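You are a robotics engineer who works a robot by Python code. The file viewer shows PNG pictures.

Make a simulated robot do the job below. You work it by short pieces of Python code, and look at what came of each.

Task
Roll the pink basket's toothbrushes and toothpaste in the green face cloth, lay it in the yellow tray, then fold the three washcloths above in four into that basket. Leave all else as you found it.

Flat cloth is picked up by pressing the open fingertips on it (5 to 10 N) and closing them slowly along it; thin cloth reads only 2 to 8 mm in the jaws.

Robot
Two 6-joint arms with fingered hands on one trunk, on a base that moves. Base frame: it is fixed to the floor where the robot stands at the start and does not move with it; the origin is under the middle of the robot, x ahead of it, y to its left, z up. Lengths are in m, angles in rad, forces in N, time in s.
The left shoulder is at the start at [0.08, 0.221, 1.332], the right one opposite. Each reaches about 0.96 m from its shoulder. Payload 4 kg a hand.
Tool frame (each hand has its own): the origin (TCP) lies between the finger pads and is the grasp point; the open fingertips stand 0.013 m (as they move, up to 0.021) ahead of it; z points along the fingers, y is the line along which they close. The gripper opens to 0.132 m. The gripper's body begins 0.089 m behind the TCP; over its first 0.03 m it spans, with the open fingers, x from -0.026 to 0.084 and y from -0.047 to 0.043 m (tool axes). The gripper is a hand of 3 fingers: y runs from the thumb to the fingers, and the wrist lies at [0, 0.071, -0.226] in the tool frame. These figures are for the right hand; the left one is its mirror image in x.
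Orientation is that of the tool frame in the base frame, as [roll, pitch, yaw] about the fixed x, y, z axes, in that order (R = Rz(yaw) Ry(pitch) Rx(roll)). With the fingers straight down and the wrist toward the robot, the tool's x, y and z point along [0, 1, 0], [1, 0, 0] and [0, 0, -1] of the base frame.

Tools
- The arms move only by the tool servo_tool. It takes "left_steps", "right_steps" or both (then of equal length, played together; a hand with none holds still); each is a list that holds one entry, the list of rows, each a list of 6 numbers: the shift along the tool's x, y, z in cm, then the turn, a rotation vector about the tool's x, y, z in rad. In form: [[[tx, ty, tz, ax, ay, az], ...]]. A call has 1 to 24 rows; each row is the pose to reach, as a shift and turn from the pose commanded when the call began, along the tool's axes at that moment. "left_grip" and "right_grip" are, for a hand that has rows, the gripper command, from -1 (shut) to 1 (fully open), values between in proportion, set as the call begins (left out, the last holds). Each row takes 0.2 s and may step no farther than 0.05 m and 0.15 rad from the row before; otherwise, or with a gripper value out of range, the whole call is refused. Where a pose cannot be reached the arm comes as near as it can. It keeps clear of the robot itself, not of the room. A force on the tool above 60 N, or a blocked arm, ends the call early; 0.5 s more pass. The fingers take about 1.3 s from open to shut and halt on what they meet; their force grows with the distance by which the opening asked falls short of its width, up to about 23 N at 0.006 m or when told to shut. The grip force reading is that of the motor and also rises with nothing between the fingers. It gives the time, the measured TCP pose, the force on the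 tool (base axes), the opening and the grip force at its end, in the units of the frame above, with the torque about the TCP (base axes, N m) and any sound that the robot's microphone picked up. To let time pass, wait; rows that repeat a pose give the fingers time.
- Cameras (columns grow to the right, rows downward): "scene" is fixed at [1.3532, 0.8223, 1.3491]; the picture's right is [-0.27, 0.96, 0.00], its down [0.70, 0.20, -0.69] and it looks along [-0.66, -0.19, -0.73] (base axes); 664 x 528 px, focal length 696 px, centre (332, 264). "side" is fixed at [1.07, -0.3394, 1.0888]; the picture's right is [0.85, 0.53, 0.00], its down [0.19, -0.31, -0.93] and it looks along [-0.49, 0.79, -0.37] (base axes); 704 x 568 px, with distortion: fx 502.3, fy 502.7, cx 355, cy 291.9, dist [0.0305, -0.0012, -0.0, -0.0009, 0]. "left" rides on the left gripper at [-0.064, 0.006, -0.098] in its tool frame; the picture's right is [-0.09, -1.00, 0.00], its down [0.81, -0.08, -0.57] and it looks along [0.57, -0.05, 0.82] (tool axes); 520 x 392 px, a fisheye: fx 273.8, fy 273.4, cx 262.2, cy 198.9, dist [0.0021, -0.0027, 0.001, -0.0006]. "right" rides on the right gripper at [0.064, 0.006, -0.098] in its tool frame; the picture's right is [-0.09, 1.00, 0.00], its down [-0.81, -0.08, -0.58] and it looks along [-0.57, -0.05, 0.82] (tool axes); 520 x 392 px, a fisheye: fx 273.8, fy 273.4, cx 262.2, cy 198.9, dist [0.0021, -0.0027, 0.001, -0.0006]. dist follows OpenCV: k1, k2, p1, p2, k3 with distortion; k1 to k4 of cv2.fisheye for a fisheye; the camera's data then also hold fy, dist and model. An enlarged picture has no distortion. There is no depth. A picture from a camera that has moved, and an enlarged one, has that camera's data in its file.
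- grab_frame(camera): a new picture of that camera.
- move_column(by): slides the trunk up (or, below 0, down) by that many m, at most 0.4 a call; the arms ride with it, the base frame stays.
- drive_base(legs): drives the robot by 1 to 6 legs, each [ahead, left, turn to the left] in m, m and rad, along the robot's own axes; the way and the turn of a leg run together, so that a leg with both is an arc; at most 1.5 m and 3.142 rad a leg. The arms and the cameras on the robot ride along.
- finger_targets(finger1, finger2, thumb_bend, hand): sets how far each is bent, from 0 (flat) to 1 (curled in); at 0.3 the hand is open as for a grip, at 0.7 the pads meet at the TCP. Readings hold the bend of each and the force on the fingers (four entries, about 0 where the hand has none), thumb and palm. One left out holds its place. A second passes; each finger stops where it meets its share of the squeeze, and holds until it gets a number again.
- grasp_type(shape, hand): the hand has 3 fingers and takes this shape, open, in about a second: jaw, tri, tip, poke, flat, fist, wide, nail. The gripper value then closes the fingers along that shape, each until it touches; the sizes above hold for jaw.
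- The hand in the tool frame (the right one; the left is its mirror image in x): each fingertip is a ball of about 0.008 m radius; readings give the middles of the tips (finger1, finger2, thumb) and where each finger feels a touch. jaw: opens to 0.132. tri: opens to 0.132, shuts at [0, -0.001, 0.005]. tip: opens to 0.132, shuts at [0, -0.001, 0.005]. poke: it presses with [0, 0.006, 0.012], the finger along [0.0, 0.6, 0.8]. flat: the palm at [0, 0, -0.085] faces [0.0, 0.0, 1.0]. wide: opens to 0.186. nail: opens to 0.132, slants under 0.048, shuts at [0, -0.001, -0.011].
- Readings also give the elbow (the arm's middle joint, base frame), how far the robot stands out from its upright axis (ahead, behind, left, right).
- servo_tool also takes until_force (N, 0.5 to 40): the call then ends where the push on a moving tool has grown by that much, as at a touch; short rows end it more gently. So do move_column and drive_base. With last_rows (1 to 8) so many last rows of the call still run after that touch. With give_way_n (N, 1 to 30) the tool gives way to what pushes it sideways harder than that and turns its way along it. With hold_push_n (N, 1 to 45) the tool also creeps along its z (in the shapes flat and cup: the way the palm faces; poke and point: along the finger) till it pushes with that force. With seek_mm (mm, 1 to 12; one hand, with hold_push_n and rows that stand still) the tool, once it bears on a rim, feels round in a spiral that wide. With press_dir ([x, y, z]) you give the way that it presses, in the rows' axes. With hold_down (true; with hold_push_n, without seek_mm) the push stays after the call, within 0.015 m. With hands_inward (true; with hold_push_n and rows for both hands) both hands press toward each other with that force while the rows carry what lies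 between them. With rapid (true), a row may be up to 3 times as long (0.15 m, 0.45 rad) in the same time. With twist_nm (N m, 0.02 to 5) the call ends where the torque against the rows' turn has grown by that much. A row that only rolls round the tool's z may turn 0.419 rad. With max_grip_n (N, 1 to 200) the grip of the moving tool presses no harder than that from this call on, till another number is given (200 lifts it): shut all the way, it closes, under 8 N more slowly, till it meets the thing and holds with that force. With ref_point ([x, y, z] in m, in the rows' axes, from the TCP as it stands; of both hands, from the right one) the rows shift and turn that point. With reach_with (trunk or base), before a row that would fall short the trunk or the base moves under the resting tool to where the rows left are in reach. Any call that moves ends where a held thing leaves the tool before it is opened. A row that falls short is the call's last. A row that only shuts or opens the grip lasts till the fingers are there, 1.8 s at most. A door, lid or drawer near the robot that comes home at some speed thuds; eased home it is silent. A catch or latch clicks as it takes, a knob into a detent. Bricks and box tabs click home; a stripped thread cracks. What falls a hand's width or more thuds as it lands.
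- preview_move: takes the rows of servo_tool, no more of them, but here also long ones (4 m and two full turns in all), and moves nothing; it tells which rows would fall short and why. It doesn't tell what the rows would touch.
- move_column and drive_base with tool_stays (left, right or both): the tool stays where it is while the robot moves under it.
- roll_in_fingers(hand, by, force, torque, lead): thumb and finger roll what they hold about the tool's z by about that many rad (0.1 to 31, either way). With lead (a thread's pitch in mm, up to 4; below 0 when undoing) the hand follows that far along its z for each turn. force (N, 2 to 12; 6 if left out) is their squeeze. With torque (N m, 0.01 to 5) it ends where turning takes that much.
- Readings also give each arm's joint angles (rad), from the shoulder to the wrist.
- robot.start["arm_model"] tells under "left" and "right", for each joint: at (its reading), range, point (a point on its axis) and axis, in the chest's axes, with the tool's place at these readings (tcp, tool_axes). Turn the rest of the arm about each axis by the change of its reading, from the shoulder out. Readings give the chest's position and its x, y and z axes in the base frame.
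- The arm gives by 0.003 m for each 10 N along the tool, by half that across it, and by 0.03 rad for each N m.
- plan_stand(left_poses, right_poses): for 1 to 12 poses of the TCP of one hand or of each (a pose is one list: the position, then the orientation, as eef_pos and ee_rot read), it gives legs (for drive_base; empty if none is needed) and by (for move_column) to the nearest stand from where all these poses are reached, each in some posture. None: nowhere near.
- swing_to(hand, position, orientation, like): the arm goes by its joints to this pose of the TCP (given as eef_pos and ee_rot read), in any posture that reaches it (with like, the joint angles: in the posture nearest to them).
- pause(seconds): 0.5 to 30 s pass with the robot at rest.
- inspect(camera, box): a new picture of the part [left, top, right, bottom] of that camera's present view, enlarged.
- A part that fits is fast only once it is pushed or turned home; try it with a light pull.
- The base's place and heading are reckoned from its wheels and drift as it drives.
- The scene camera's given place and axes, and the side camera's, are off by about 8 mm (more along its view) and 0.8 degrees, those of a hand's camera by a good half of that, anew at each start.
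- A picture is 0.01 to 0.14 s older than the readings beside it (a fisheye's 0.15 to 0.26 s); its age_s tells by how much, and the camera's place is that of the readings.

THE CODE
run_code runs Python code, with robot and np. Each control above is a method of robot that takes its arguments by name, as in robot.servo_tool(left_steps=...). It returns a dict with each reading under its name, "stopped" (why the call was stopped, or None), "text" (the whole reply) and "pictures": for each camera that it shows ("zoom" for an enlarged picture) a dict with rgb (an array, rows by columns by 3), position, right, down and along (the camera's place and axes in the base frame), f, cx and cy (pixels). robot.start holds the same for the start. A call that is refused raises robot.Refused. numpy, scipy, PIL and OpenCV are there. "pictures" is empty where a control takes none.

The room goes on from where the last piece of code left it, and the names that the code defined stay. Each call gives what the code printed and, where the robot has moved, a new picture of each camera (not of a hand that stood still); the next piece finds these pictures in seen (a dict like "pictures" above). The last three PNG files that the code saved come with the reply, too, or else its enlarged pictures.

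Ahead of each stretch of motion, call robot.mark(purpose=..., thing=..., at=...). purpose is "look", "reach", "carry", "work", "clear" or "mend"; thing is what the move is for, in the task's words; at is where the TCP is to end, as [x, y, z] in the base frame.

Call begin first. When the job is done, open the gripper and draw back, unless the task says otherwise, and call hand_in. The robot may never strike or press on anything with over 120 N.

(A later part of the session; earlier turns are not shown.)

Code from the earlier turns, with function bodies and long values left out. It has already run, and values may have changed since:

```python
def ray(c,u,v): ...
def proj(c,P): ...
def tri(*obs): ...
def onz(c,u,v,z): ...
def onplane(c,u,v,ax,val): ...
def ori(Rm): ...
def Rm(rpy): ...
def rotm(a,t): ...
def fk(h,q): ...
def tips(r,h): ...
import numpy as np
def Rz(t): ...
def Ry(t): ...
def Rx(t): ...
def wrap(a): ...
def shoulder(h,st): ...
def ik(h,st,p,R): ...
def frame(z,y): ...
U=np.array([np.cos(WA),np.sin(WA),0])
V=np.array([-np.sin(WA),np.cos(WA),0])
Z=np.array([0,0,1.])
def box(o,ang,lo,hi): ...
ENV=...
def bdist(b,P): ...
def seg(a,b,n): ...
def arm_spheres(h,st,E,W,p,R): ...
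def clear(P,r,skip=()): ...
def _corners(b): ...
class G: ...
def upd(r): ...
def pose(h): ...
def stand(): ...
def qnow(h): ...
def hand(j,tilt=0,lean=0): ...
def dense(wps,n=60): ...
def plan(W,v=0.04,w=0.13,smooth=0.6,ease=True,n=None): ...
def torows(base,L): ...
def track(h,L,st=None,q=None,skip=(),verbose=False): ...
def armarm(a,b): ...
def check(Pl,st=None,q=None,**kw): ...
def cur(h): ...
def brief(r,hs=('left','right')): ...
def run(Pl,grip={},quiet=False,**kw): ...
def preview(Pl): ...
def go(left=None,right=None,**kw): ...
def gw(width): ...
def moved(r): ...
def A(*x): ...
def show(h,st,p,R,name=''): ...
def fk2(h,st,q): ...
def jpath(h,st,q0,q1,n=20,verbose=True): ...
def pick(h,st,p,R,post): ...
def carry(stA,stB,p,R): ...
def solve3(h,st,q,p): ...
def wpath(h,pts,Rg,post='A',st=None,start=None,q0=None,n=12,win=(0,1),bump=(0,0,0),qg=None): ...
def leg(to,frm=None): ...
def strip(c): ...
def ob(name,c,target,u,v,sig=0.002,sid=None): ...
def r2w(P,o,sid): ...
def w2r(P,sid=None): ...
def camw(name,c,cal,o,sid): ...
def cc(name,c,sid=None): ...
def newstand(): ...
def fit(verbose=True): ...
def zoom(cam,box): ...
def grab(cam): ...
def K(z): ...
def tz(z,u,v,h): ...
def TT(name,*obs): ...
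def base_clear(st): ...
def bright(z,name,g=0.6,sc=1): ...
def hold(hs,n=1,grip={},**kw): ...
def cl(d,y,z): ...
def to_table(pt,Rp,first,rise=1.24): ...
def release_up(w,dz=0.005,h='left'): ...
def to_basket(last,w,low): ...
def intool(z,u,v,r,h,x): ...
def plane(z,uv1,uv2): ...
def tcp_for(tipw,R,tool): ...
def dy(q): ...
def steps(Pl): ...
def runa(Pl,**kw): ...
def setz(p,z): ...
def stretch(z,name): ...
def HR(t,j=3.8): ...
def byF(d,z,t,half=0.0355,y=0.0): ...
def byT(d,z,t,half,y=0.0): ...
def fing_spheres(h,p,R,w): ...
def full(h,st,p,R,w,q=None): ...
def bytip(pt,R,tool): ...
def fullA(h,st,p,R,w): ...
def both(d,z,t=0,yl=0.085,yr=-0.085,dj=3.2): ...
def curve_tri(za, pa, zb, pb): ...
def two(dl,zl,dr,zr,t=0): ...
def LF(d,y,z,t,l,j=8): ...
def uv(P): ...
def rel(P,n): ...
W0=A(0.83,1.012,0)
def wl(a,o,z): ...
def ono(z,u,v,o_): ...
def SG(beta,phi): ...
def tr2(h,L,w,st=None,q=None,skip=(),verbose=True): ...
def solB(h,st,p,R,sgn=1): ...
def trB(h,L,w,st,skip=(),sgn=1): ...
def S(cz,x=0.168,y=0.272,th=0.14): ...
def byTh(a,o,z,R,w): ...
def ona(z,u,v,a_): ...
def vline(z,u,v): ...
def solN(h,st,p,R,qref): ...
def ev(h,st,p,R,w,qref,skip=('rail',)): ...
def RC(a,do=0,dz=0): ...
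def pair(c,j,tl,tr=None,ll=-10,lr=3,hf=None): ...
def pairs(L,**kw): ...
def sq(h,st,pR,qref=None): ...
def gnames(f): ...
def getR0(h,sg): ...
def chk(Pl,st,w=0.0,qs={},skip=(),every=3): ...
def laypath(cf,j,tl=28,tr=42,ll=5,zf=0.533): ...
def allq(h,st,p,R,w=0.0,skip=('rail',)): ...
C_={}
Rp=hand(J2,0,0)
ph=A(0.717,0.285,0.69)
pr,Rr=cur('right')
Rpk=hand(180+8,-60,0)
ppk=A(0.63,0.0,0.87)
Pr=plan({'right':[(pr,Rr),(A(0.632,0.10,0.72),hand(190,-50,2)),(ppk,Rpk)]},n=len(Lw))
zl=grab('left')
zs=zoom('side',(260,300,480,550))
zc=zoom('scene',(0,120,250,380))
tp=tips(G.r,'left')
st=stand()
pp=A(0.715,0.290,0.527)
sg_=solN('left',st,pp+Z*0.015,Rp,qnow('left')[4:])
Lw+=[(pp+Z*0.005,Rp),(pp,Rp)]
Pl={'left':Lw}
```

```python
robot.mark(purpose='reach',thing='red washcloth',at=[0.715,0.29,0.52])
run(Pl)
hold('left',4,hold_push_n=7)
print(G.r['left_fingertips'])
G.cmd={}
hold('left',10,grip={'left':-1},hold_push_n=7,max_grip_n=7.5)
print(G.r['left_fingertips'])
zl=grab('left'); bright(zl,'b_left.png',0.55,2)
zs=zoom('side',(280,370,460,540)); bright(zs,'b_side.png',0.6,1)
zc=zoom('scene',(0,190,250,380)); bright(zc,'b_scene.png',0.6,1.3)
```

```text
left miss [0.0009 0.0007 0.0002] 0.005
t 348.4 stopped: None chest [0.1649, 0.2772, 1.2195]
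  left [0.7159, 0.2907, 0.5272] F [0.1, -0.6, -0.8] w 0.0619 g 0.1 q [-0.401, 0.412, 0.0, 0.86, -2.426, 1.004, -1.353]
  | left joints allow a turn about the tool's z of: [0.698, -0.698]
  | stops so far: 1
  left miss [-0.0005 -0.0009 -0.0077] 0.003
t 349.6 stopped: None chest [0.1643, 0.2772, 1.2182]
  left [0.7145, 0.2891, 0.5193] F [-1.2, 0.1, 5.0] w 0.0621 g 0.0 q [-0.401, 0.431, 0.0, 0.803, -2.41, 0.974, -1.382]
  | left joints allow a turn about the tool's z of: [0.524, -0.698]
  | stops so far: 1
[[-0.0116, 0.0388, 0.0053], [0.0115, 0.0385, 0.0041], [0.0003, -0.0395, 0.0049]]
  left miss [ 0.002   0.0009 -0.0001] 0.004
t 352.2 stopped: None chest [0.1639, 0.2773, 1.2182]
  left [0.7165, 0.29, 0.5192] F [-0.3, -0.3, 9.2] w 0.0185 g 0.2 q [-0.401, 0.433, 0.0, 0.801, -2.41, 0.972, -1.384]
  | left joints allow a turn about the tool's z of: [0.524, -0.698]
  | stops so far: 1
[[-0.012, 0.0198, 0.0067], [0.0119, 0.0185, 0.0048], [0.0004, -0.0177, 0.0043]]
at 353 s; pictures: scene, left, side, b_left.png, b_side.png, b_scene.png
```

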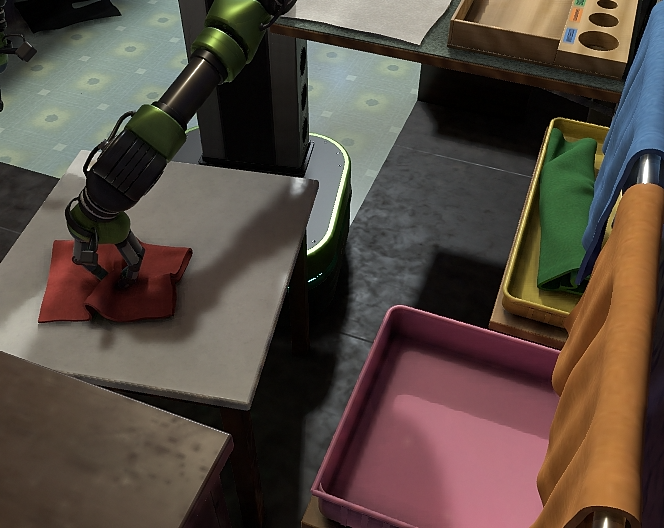

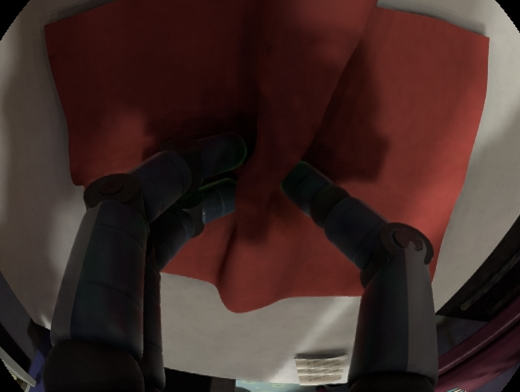

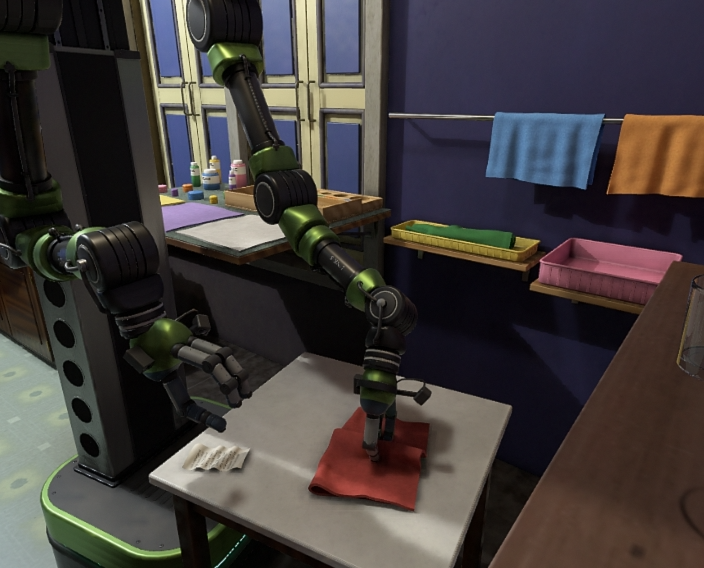

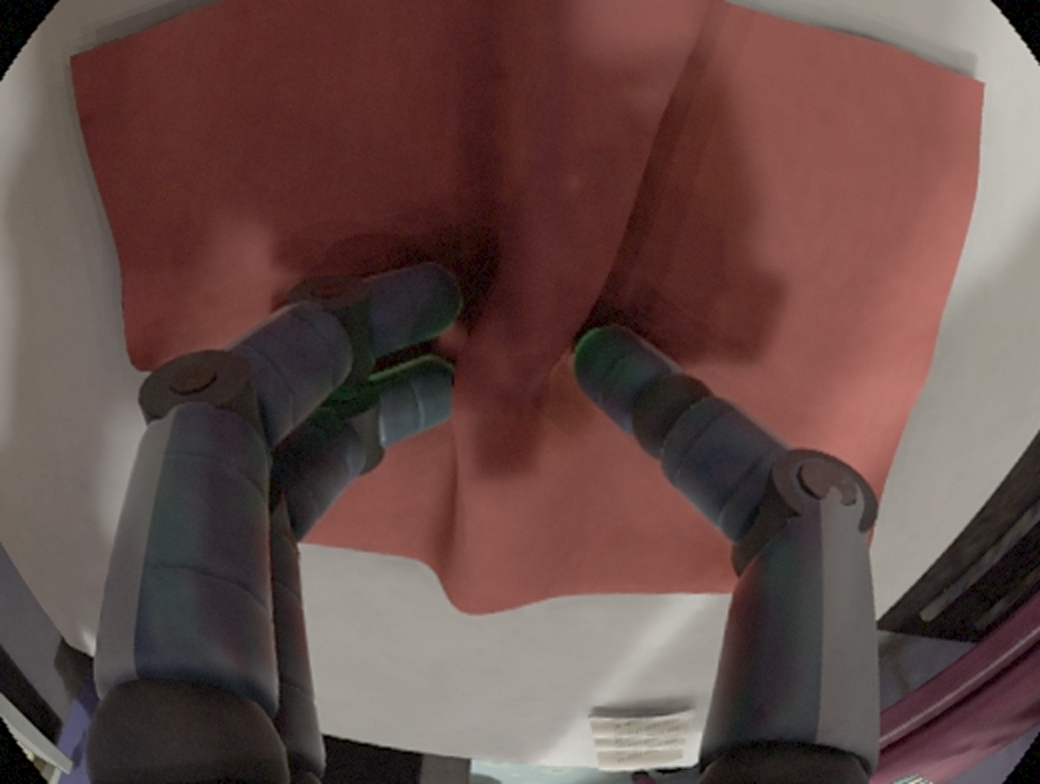

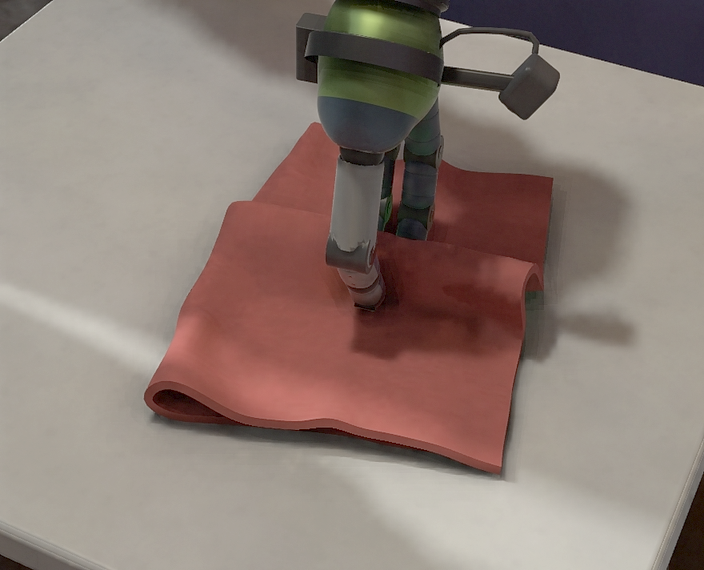

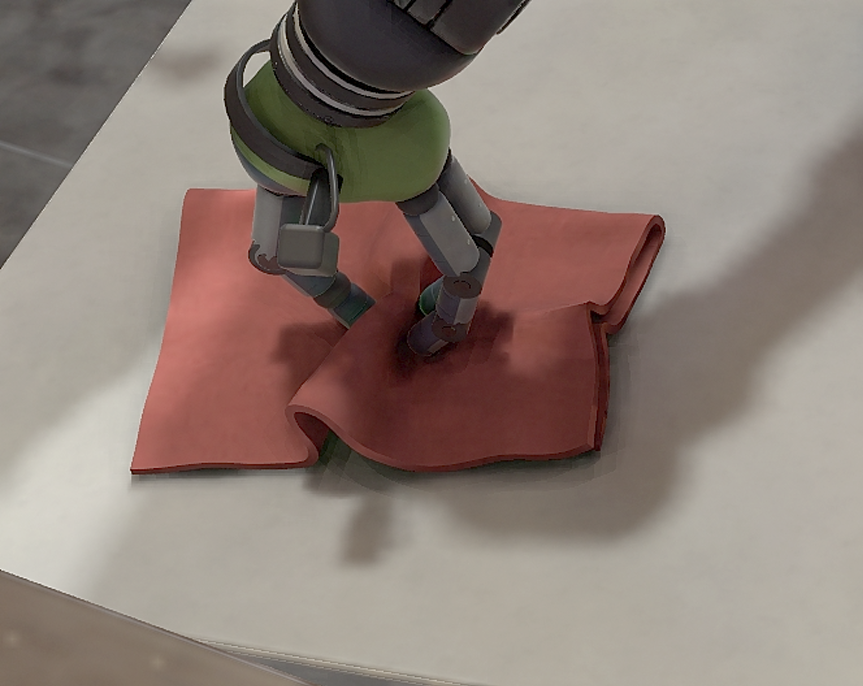

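```python
G.cmd={}
hold('left',3,grip={'left':-1},max_grip_n=18)
print(G.r['left_fingertips'])
pl,Rl=cur('left')
Pl=go(left=[(pl+Z*0.012,Rp),(pl+Z*0.06,Rp),(pl+Z*0.17,Rp)],v=0.02)
chk(Pl,stand(),skip=('table',))
robot.mark(purpose='work',thing='red washcloth',at=[float(x) for x in pl+Z*0.17])
if G.r['left_width']<0.016: run(Pl)
zl=grab('left'); bright(zl,'b_left.png',0.55,2)
zs=zoom('side',(280,290,480,500)); bright(zs,'b_side.png',0.6,1)
zc=zoom('scene',(0,100,250,340)); bright(zc,'b_scene.png',0.6,1.3)
```

```text
left miss [0.0008 0.0008 0.0004] 0.002
t 354.2 stopped: None chest [0.1642, 0.2773, 1.2181]
  left [0.7173, 0.2908, 0.5196] F [-1.0, 0.8, 7.7] w 0.0077 g 17.6 q [-0.401, 0.433, 0.0, 0.799, -2.409, 0.972, -1.386]
  | left joints allow a turn about the tool's z of: [0.524, -0.698]
  | stops so far: 1
[[-0.0111, 0.0073, 0.0045], [0.012, 0.0069, 0.0051], [0.0004, -0.016, 0.0029]]
left 11 rows; unreachable [] margin 0.32 jump 0.05 reach 0.682 arm 0.058 desk@7 fing 0.283 legNR@0 q [-0.4, 0.33, 0.0, 1.46, -2.55, 1.42, -1.02]
  left miss [-0.0003  0.0007 -0.0044] 0.001
t 357.1 stopped: None chest [0.164, 0.2779, 1.2201]
  left [0.7162, 0.2907, 0.6848] F [-0.5, 0.1, 0.0] w 0.0078 g 18.4 q [-0.4, 0.333, 0.0, 1.449, -2.546, 1.414, -1.023]
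  | left joints allow a turn about the tool's z of: [1.047, -0.524]
  | stops so far: 1
at 358 s; pictures: scene, left, side, b_left.png, b_side.png, b_scene.png
```

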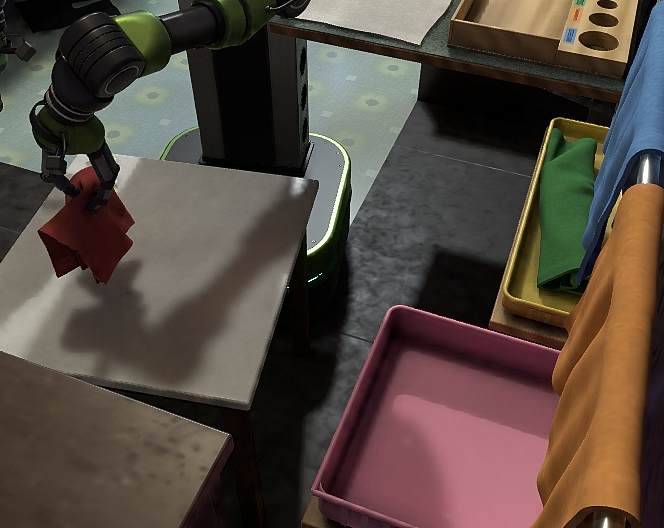

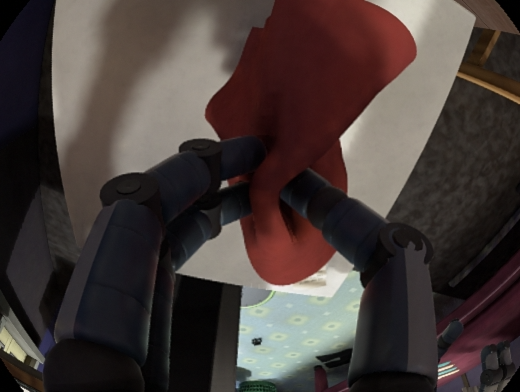

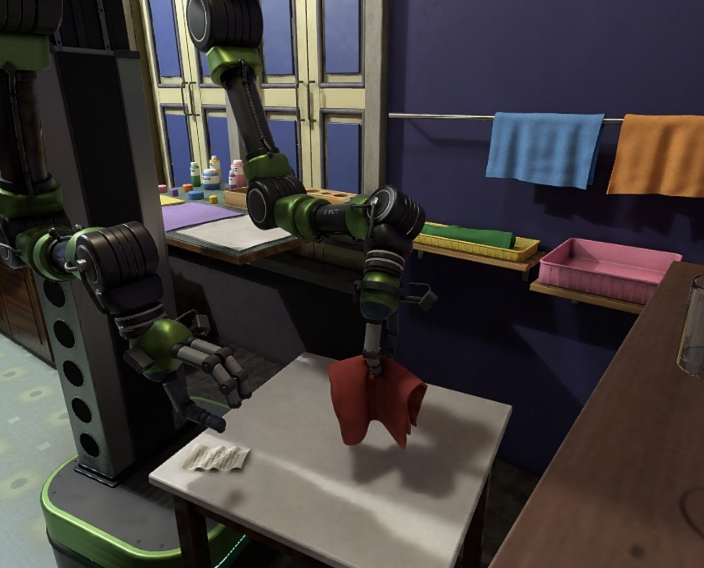

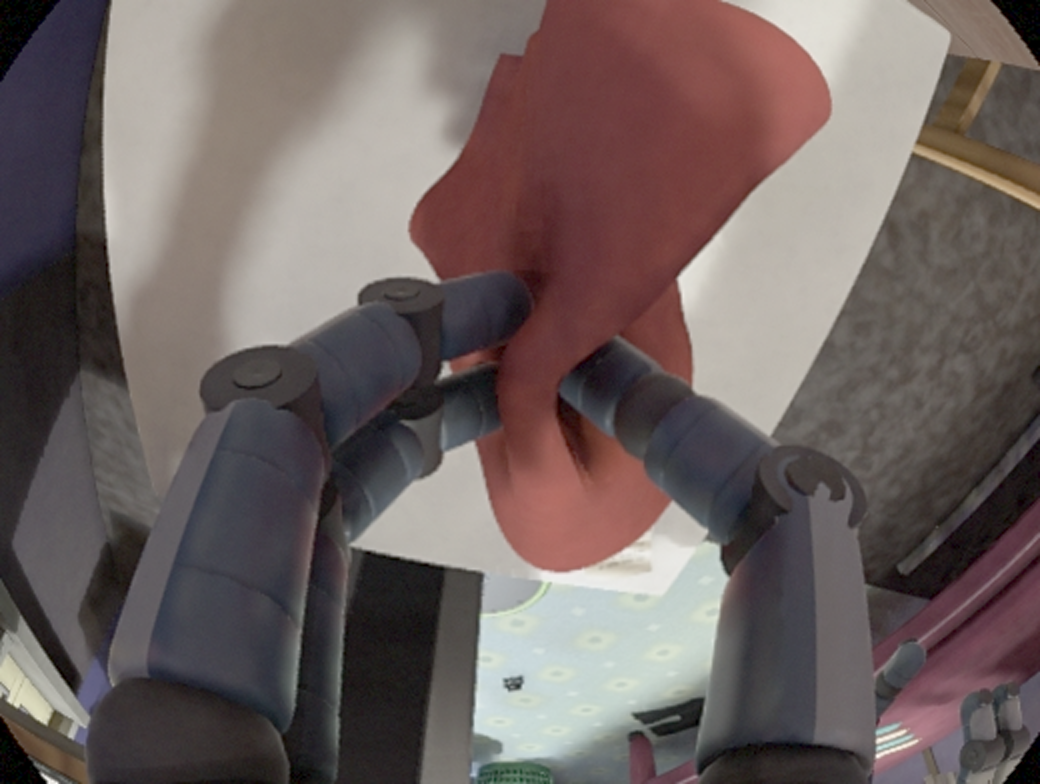

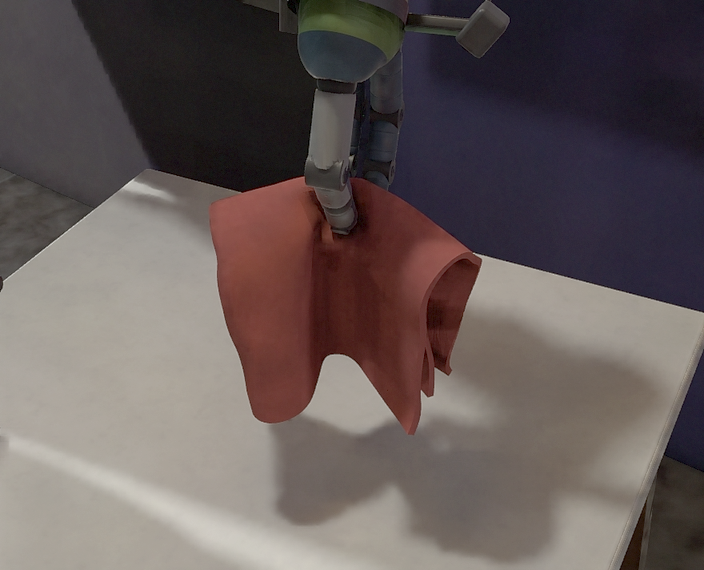

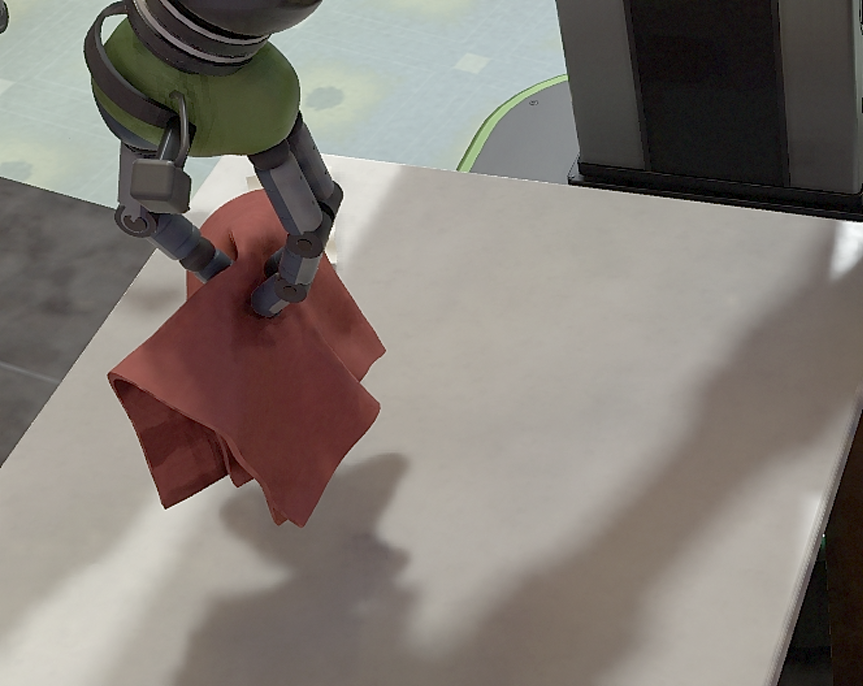

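```python
zs=zoom('side',(320,345,440,460)); bright(zs,'b_side.png',0.45,1.4)
zc=zoom('scene',(25,160,145,295)); bright(zc,'b_scene.png',0.45,1.4)
zr=grab('right'); bright(zr,'b_right.png',0.6,1.5)
```

```text
at 358 s; pictures: b_side.png, b_scene.png, b_right.png
```

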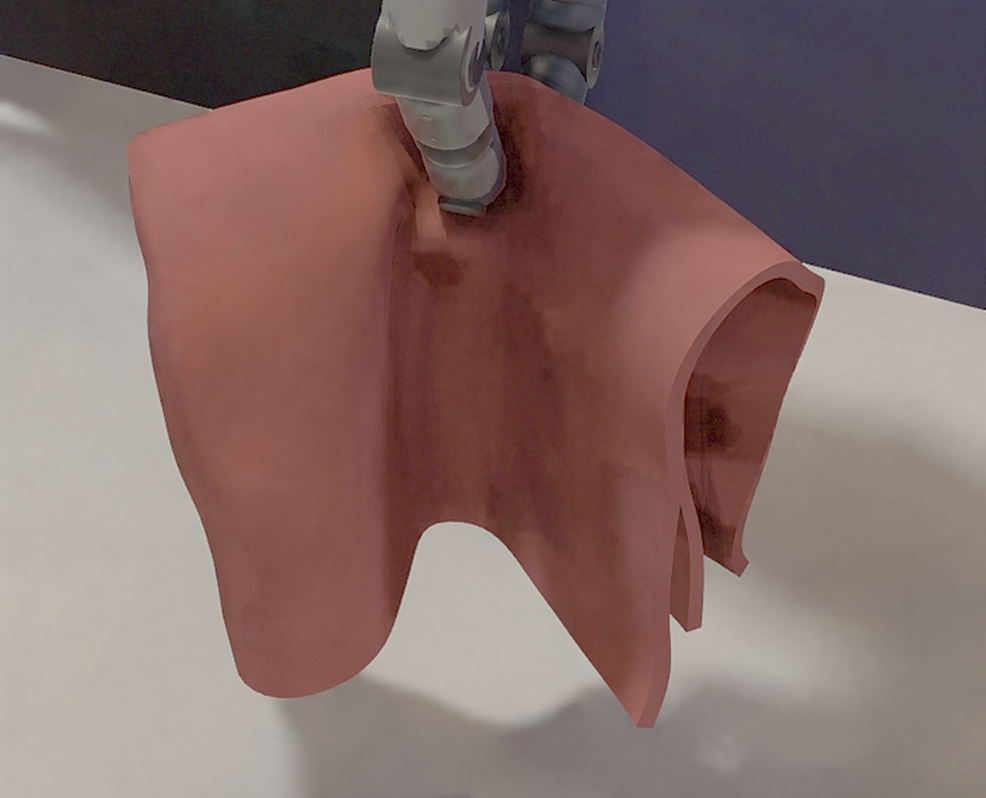

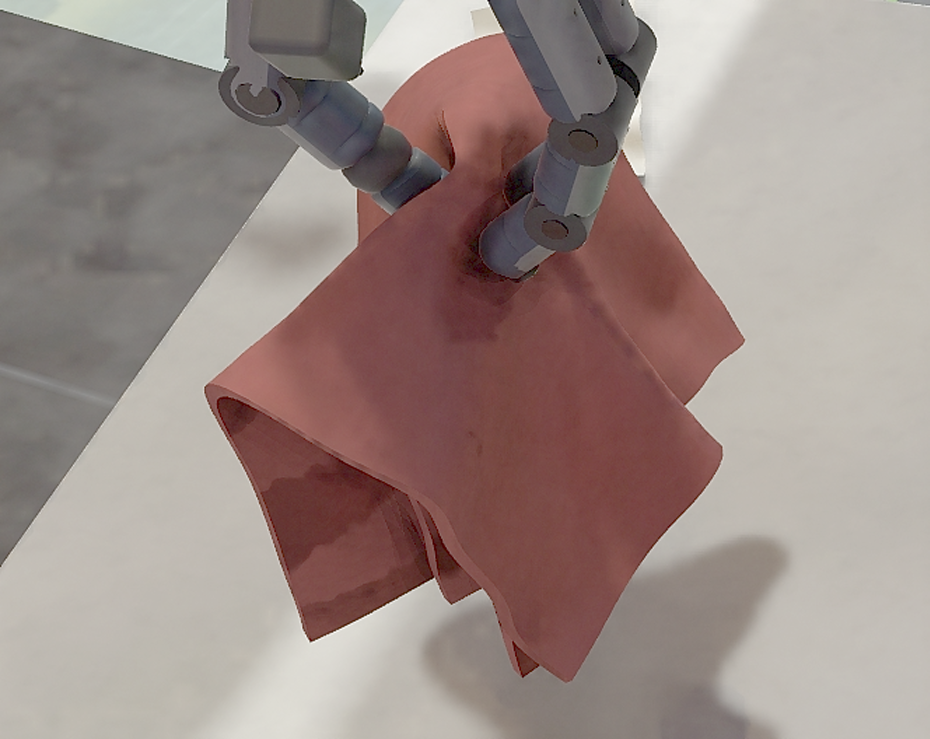

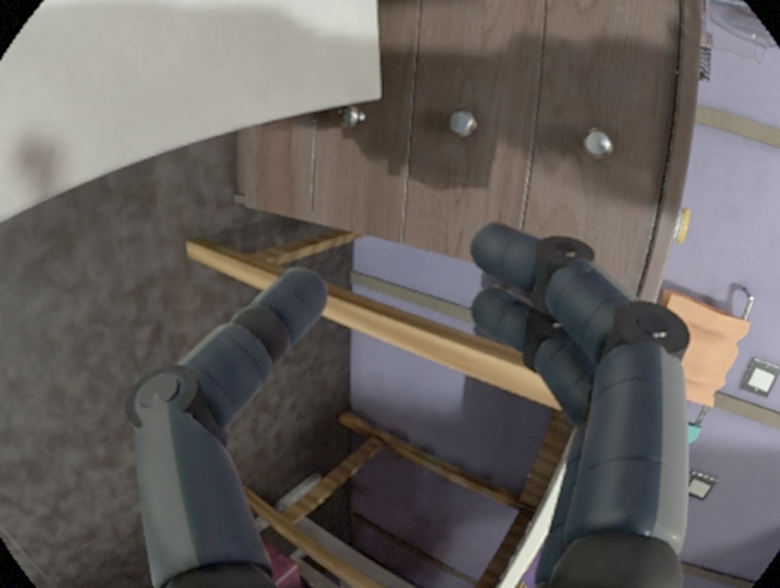

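```python
pl,Rl=pose('left')
for nm,(a_,b_) in dict(FRo=((645,725),(310,640)),FRi=((692,630),(452,603)),FLo=((742,575),(570,680)),ridgeF=((815,280),(210,388))).items():
    P_=TT(nm,(zs,a_[0]/1.4,a_[1]/1.4),(zc,b_[0]/1.4,b_[1]/1.4)); print('   tool',np.round(Rl.T@(P_+A(-0.001,0.0065,0)-pl),3))
zb=zoom('scene',(290,280,664,528)); bright(zb,'b_scene.png',0.7,1.4)
zb2=zoom('side',(520,215,700,325)); bright(zb2,'b_side.png',0.7,1.4)
print(uv(A(0.846,0.756,0.753)),uv(A(1.081,0.735,0.753)), ENV['basket'])
Pf,rf=fing_spheres('left',np.zeros(3),np.eye(3),0.008); print(np.round(np.c_[Pf,rf],3))
```

```text
FRo [0.789  0.2389 0.5768] 0.001
   tool [-0.059 -0.061  0.108]
FRi [0.7777 0.2743 0.5812] 0.0057
   tool [-0.057 -0.024  0.104]
FLo [0.7783 0.3095 0.5693] 0.0
   tool [-0.065  0.01   0.115]
ridgeF [0.8106 0.2592 0.6918] 0.0037
   tool [-0.085 -0.046 -0.007]
[0.04   0.2534 0.753 ] [0.276  0.2521 0.753 ] (array([0.845, 0.756, 0.   ]), array([[ 0.9956,  0.0941,  0.    ],
       [-0.0941,  0.9956,  0.    ],
       [ 0.    ,  0.    ,  1.    ]]), array([0.  , 0.  , 0.67]), array([0.245, 0.25 , 0.75 ]))
[[ 0.012  0.025 -0.1    0.012]
 [ 0.012  0.031 -0.083  0.012]
 [ 0.012  0.037 -0.065  0.012]
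 [ 0.012  0.044 -0.048  0.012]
 [ 0.012  0.044 -0.048  0.011]
 [ 0.012  0.039 -0.037  0.011]
 [ 0.012  0.034 -0.027  0.011]
 [ 0.012  0.029 -0.016  0.011]
 [ 0.012  0.029 -0.016  0.009]
 [ 0.012  0.023 -0.009  0.009]
 [ 0.012  0.018 -0.002  0.009]
 [ 0.012  0.012  0.005  0.009]
 [-0.012  0.025 -0.1    0.012]
 [-0.012  0.031 -0.083  0.012]
 [-0.012  0.037 -0.065  0.012]
 [-0.012  0.044 -0.048  0.012]
 [-0.012  0.044 -0.048  0.011]
 [-0.012  0.039 -0.037  0.011]
 [-0.012  0.034 -0.027  0.011]
 [-0.012  0.029 -0.016  0.011]
 [-0.012  0.029 -0.016  0.009]
 [-0.012  0.023 -0.009  0.009]
 [-0.012  0.018 -0.002  0.009]
 [-0.012  0.012  0.005  0.009]
 [ 0.    -0.025 -0.1    0.012]
 [ 0.    -0.031 -0.083  0.012]
 [ 0.    -0.037 -0.065  0.012]
 [ 0.    -0.044 -0.048  0.012]
 [ 0.    -0.044 -0.048  0.011]
 [ 0.    -0.039 -0.037  0.011]
 [ 0.    -0.034 -0.027  0.011]
 [ 0.    -0.029 -0.016  0.011]
 [ 0.    -0.029 -0.016  0.009]
 [ 0.    -0.023 -0.009  0.009]
 [ 0.    -0.018 -0.002  0.009]
 [ 0.    -0.012  0.005  0.009]]
at 358 s; pictures: b_scene.png, b_side.png
```

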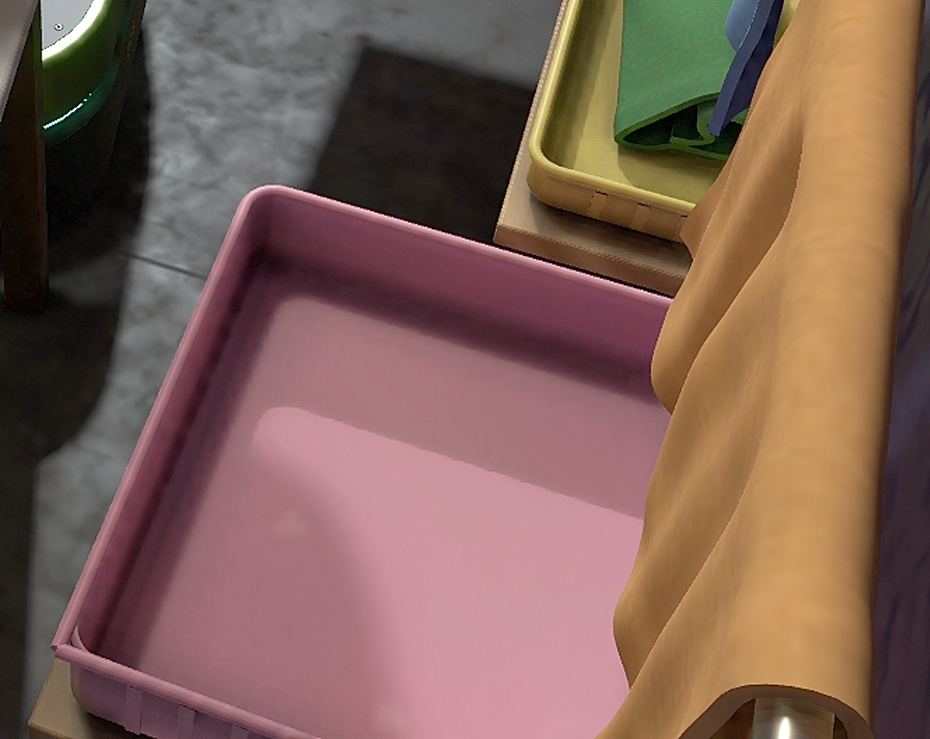

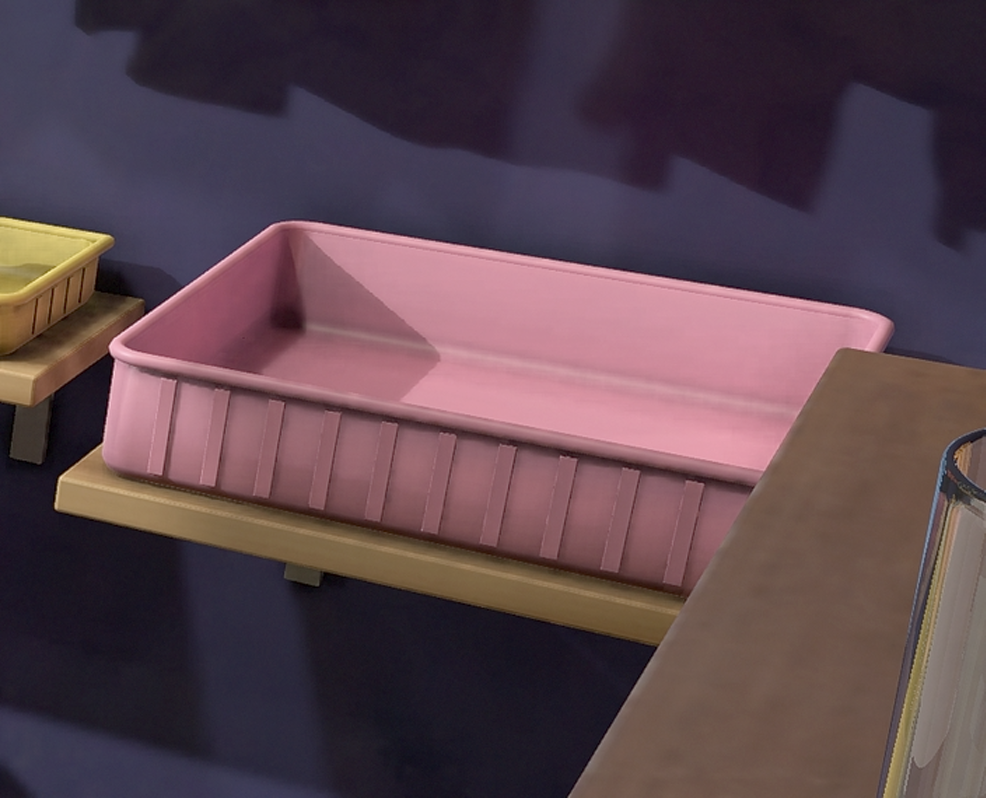

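```python
BW=[((0.038,0.016,0.69),(0.05,0.255,0.753)),((0.266,0.016,0.69),(0.278,0.255,0.753)),((0.038,0.241,0.69),(0.278,0.255,0.753)),((0.038,0.016,0.69),(0.278,0.03,0.753)),((0.038,0.016,0.69),(0.278,0.255,0.705))]
BWn=['L','R','F','B','floor']
def toW(P,off=A(0,0,0)):
    D=np.atleast_2d(P)-off-A(W0[0],W0[1],0); return np.c_[D@U,-D@V,D[:,2]]
def bclear(h,st,p,R,w,qr,off=A(0,0,0)):
    s=solN(h,st,p,R,qr)
    Pf,rf=fing_spheres(h,p,R,w)
    if s is not None:
        Pa,ra=arm_spheres(h,st,s[2],s[3],p,R); Pf=np.r_[Pf,Pa]; rf=np.r_[rf,ra]
    Q=toW(Pf,off); out=[]
    for lo,hi in BW:
        out.append((np.linalg.norm(np.maximum(0,np.maximum(A(*lo)-Q,Q-A(*hi))),axis=1)-rf).min())
    i=int(np.argmin(out)); return round(float(out[i]),3),BWn[i]
def camW(p,R): return np.round(toW(p+R@A(-0.066,0.006,-0.098))[0],3)
key=[(0.20,0.30,0.885,10,50),(0.225,0.20,0.87,15,55),(0.228,0.155,0.855,15,55),(0.212,0.148,0.822,10,55),(0.18,0.143,0.793,3,48),(0.147,0.14,0.766,-3,36),(0.12,0.14,0.748,-5,25)]
for s_ in [stand()[:3]+(1.10,),stand()[:3]+(1.05,),(0.166,0.278,-0.05,1.12)]:
    print(s_)
    for a_,o_,z_,j_,t_ in key:
        p_=wl(a_,o_,z_); R_=hand(j_,t_,0)
        print('  ',(a_,o_,z_),[x for x in allq('left',s_,p_,R_,skip=('basket','rail')) if ', -2.' in x or ', -1.' in x][-1:],bclear('left',s_,p_,R_,0.008,[-2.2,0.8,-1]),camW(p_,R_))
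```

```text
(0.164, 0.2779, 0.099, 1.1)
   (0.2, 0.3, 0.885) [] (0.115, 'F') [0.106 0.257 0.943]
   (0.225, 0.2, 0.87) ['q[0.27, 0.82, 1.06, -2.7, 0.24, -0.42] m0.16 d0.658 c0.143 wall'] (0.093, 'F') [0.124 0.167 0.921]
   (0.228, 0.155, 0.855) ['q[0.33, 0.91, 0.85, -2.11, 0.19, -1.01] m0.75 d0.684 c0.098 wall'] (0.087, 'R') [0.127 0.122 0.906]
   (0.212, 0.148, 0.822) ['q[0.38, 0.88, 0.82, -1.66, 0.3, -1.45] m0.78 d0.688 c0.082 wall'] (0.069, 'R') [0.114 0.107 0.873]
   (0.18, 0.143, 0.793) ['q[0.44, 0.86, 0.84, -1.88, 0.51, -1.24] m0.81 d0.685 c0.064 wall'] (0.063, 'L') [0.094 0.089 0.854]
   (0.147, 0.14, 0.766) ['q[0.48, 0.9, 0.81, -2.11, 0.74, -1.06] m0.75 d0.689 c0.052 wall'] (0.03, 'L') [0.082 0.077 0.842]
   (0.12, 0.14, 0.748) ['q[0.49, 0.93, 0.79, -2.32, 0.88, -0.93] m0.54 d0.691 c0.049 wall'] (0.01, 'L') [0.073 0.074 0.834]
(0.164, 0.2779, 0.099, 1.05)
   (0.2, 0.3, 0.885) [] (0.115, 'F') [0.106 0.257 0.943]
   (0.225, 0.2, 0.87) ['q[0.27, 0.87, 1.12, -2.83, 0.35, -0.28] m0.03 d0.647 c0.119 desk'] (0.093, 'F') [0.124 0.167 0.921]
   (0.228, 0.155, 0.855) ['q[0.33, 0.94, 0.94, -2.5, 0.27, -0.61] m0.37 d0.673 c0.098 wall'] (0.087, 'R') [0.127 0.122 0.906]
   (0.212, 0.148, 0.822) ['q[0.38, 0.89, 0.93, -2.05, 0.34, -1.04] m0.81 d0.675 c0.082 wall'] (0.069, 'R') [0.114 0.107 0.873]
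   (0.18, 0.143, 0.793) ['q[0.44, 0.88, 0.95, -2.08, 0.57, -1.01] m0.78 d0.672 c0.064 wall'] (0.063, 'L') [0.094 0.089 0.854]
   (0.147, 0.14, 0.766) ['q[0.48, 0.92, 0.92, -2.22, 0.81, -0.91] m0.64 d0.676 c0.052 wall'] (0.03, 'L') [0.082 0.077 0.842]
   (0.12, 0.14, 0.748) ['q[0.49, 0.96, 0.89, -2.38, 0.97, -0.82] m0.48 d0.680 c0.049 wall'] (0.01, 'L') [0.073 0.074 0.834]
(0.166, 0.278, -0.05, 1.12)
   (0.2, 0.3, 0.885) [] (0.115, 'F') [0.106 0.257 0.943]
   (0.225, 0.2, 0.87) ['q[0.45, 0.72, 1.2, -2.63, 0.29, -0.48] m0.23 d0.635 c0.143 wall'] (0.093, 'F') [0.124 0.167 0.921]
   (0.228, 0.155, 0.855) ['q[0.51, 0.79, 1.01, -2.19, 0.25, -0.92] m0.67 d0.664 c0.098 wall'] (0.087, 'R') [0.127 0.122 0.906]
   (0.212, 0.148, 0.822) ['q[0.57, 0.76, 0.97, -1.76, 0.35, -1.34] m0.93 d0.670 c0.082 wall'] (0.069, 'R') [0.114 0.107 0.873]
   (0.18, 0.143, 0.793) ['q[0.63, 0.76, 0.97, -1.9, 0.56, -1.21] m0.94 d0.669 c0.064 wall'] (0.063, 'L') [0.094 0.089 0.854]
   (0.147, 0.14, 0.766) ['q[0.68, 0.8, 0.95, -2.11, 0.79, -1.06] m0.75 d0.673 c0.052 wall'] (0.03, 'L') [0.082 0.077 0.842]
   (0.12, 0.14, 0.748) ['q[0.68, 0.83, 0.93, -2.31, 0.94, -0.93] m0.55 d0.675 c0.049 wall'] (0.01, 'L') [0.073 0.074 0.834]
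at 358 s; pictures: none, as the robot has not moved
```

```python
G.cmd={}
st=stand(); dzc=st[3]-1.11
offR=A(-0.001,0.005,0)
def KP(k): return (wl(*k[:3])+offR,hand(k[3],k[4],k[5] if len(k)>5 else 0))
pre=KP((0.13,0.31,0.90,-8,45))
pl,Rl=cur('left')
Pc=go(left=[(A(0.765,0.38,0.83),hand(-58,12,0)),(A(0.86,0.56,0.97),hand(-30,32,0)),(pre[0]+Z*dzc,pre[1])],v=0.042)
chk(Pc,st); check(Pc)
key=[(0.175,0.235,0.892,-2,50),(0.212,0.18,0.873,2,54),(0.224,0.153,0.85,3,55),(0.21,0.146,0.82,2,54),(0.18,0.142,0.792,-1,47),(0.147,0.14,0.766,-4,36),(0.12,0.14,0.748,-5,25)]
Pe=plan({'left':[pre]+[KP(k) for k in key]},v=0.02,smooth=0.4)
s2=st[:3]+(1.11,)
chk(Pe,s2,qs={'left':[-2.4,0.6,-0.7]},skip=('basket','rail'))
qr=[-2.4,0.6,-0.7]
for p_,R_ in Pe['left']:
    s=solN('left',s2,p_,R_,qr); qr=s[0][4:]
    print(np.round(toW(p_,offR)[0],3),np.round(s[0],2),bclear('left',s2,p_,R_,0.008,qr,offR),camW(p_-offR,R_))
chk({'right':[(pose('right')[0]-Z*dzc,pose('right')[1])]},s2,w=0.045)
preview(Pc)
```

```text
left 16 rows; unreachable [] margin 0.33 jump 0.10 reach 0.578 arm 0.060 desk@0 fing 0.186 table@0 q [0.31, 0.63, 0.0, 1.59, -2.41, 0.9, -0.56]
left 16 rows {'ok': np.True_, 'clear': (0.06, 'desk', 0), 'margin': 0.329, 'jump': 0.1, 'q': array([ 0.3149,  0.633 ,  0.    ,  1.5945, -2.4123,  0.9033, -0.5588])}
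 arm-arm 0.204
left 19 rows; unreachable [] margin 0.46 jump 0.28 reach 0.703 arm 0.044 wall@18 fing 0.070 trayshelf@18 q [0.49, 0.94, 0.0, 0.74, -2.29, 0.86, -0.97]
[0.135 0.302 0.899] [ 0.32  0.64  0.    1.57 -2.4   0.88 -0.58] (0.129, 'F') [0.063 0.233 0.963]
[0.145 0.285 0.897] [ 0.33  0.67  0.    1.5  -2.38  0.83 -0.61] (0.124, 'F') [0.07  0.218 0.96 ]
[0.155 0.268 0.896] [ 0.34  0.69  0.    1.44 -2.35  0.77 -0.65] (0.121, 'F') [0.078 0.203 0.957]
[0.165 0.252 0.894] [ 0.35  0.72  0.    1.37 -2.31  0.72 -0.7 ] (0.119, 'F') [0.085 0.189 0.954]
[0.175 0.235 0.891] [ 0.36  0.75  0.    1.29 -2.27  0.67 -0.75] (0.116, 'F') [0.092 0.174 0.95 ]
[0.186 0.219 0.887] [ 0.37  0.78  0.    1.21 -2.2   0.61 -0.83] (0.11, 'F') [0.1   0.16  0.943]
[0.196 0.204 0.881] [ 0.38  0.81  0.    1.12 -2.11  0.56 -0.94] (0.106, 'F') [0.109 0.146 0.936]
[0.206 0.188 0.876] [ 0.38  0.85  0.    1.01 -1.99  0.5  -1.07] (0.104, 'F') [0.117 0.132 0.929]
[0.215 0.173 0.867] [ 0.39  0.89  0.    0.89 -1.84  0.47 -1.24] (0.102, 'F') [0.124 0.119 0.92 ]
[0.221 0.16  0.855] [ 0.4   0.94  0.    0.76 -1.65  0.45 -1.45] (0.092, 'R') [0.129 0.106 0.907]
[0.219 0.151 0.84 ] [ 0.41  0.96  0.    0.67 -1.52  0.46 -1.59] (0.08, 'R') [0.127 0.097 0.892]
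[0.211 0.147 0.823] [ 0.43  0.95  0.    0.65 -1.49  0.49 -1.62] (0.072, 'R') [0.12  0.092 0.876]
[0.198 0.144 0.809] [ 0.45  0.94  0.    0.68 -1.6   0.53 -1.53] (0.073, 'R') [0.111 0.088 0.866]
[0.184 0.143 0.796] [ 0.46  0.92  0.    0.71 -1.72  0.58 -1.41] (0.069, 'L') [0.102 0.083 0.857]
[0.169 0.141 0.783] [ 0.48  0.91  0.    0.73 -1.87  0.64 -1.29] (0.052, 'L') [0.094 0.08  0.851]
[0.154 0.14  0.771] [ 0.49  0.91  0.    0.75 -2.    0.71 -1.18] (0.037, 'L') [0.086 0.077 0.845]
[0.138 0.14  0.76 ] [ 0.49  0.92  0.    0.75 -2.14  0.78 -1.07] (0.023, 'L') [0.079 0.075 0.84 ]
[0.126 0.14  0.752] [ 0.5   0.93  0.    0.75 -2.25  0.84 -1.  ] (0.014, 'L') [0.075 0.075 0.836]
[0.12  0.14  0.748] [ 0.49  0.94  0.    0.74 -2.29  0.86 -0.97] (0.01, 'L') [0.073 0.074 0.834]
right 1 rows; unreachable [] margin 0.37 jump 0.00 reach 0.394 arm 0.123 table@0 fing 0.068 table@0 q [0.29, -0.41, 0.0, 2.2, 0.08, -1.53, -0.34]
preview: every row is in reach
left fingertips at the last pose, as now bent (base frame): [[0.93, 0.709, 1.002], [0.927, 0.685, 1.002], [0.942, 0.696, 1.018]]
at 358 s; pictures: scene, side
```

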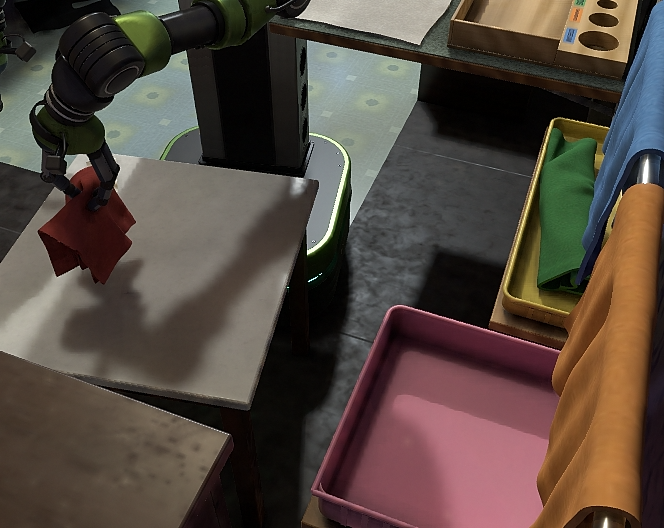

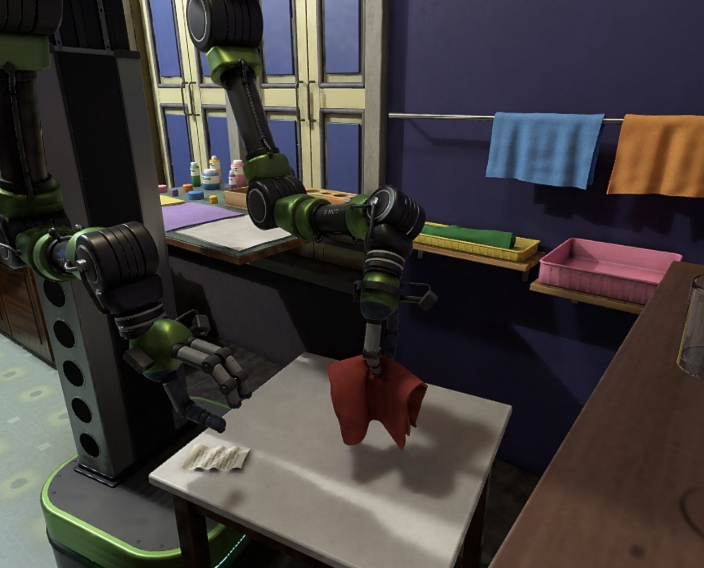

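```python
robot.mark(purpose='carry',thing='red washcloth',at=[float(x) for x in Pe['left'][-1][0]])
run(Pc)
if not G.r['stopped']: moved(robot.move_column(by=1.11-stand()[3]))
zs=zoom('side',(440,130,704,340)); bright(zs,'b_side.png',0.6,1.3)
zc=zoom('scene',(200,130,560,450)); bright(zc,'b_scene.png',0.6,1.3)
zl=grab('left'); bright(zl,'b_left.png',0.55,2)
```

```text
left miss [0.0001 0.0018 0.0009] 0.004
t 362.3 stopped: None chest [0.1653, 0.2779, 1.2187]
  left [0.9293, 0.6979, 1.011] F [-0.6, -0.8, 0.1] w 0.0069 g 17.9 q [0.309, 0.637, 0.0, 1.6, -2.421, 0.911, -0.55]
  | left joints allow a turn about the tool's z of: [1.92, -0.349]
  | stops so far: 1
t 364.2 stopped: None chest [0.1647, 0.2784, 1.1109]
  left [0.9275, 0.6956, 0.902] F [0.2, 0.3, -0.5] w 0.0069 g 18.5 q [0.309, 0.637, 0.0, 1.602, -2.423, 0.915, -0.548]
  right [0.6313, 0.0433, 0.6044] F [-0.8, 0.5, -1.0] w 0.0446 g 0.0 q [0.295, -0.419, 0.0, 2.21, 0.077, -1.527, -0.339]
  | stops so far: 1
[0.1625, 0.2774, 0.099]
at 365 s; pictures: scene, right, left, side, b_side.png, b_scene.png, b_left.png
```

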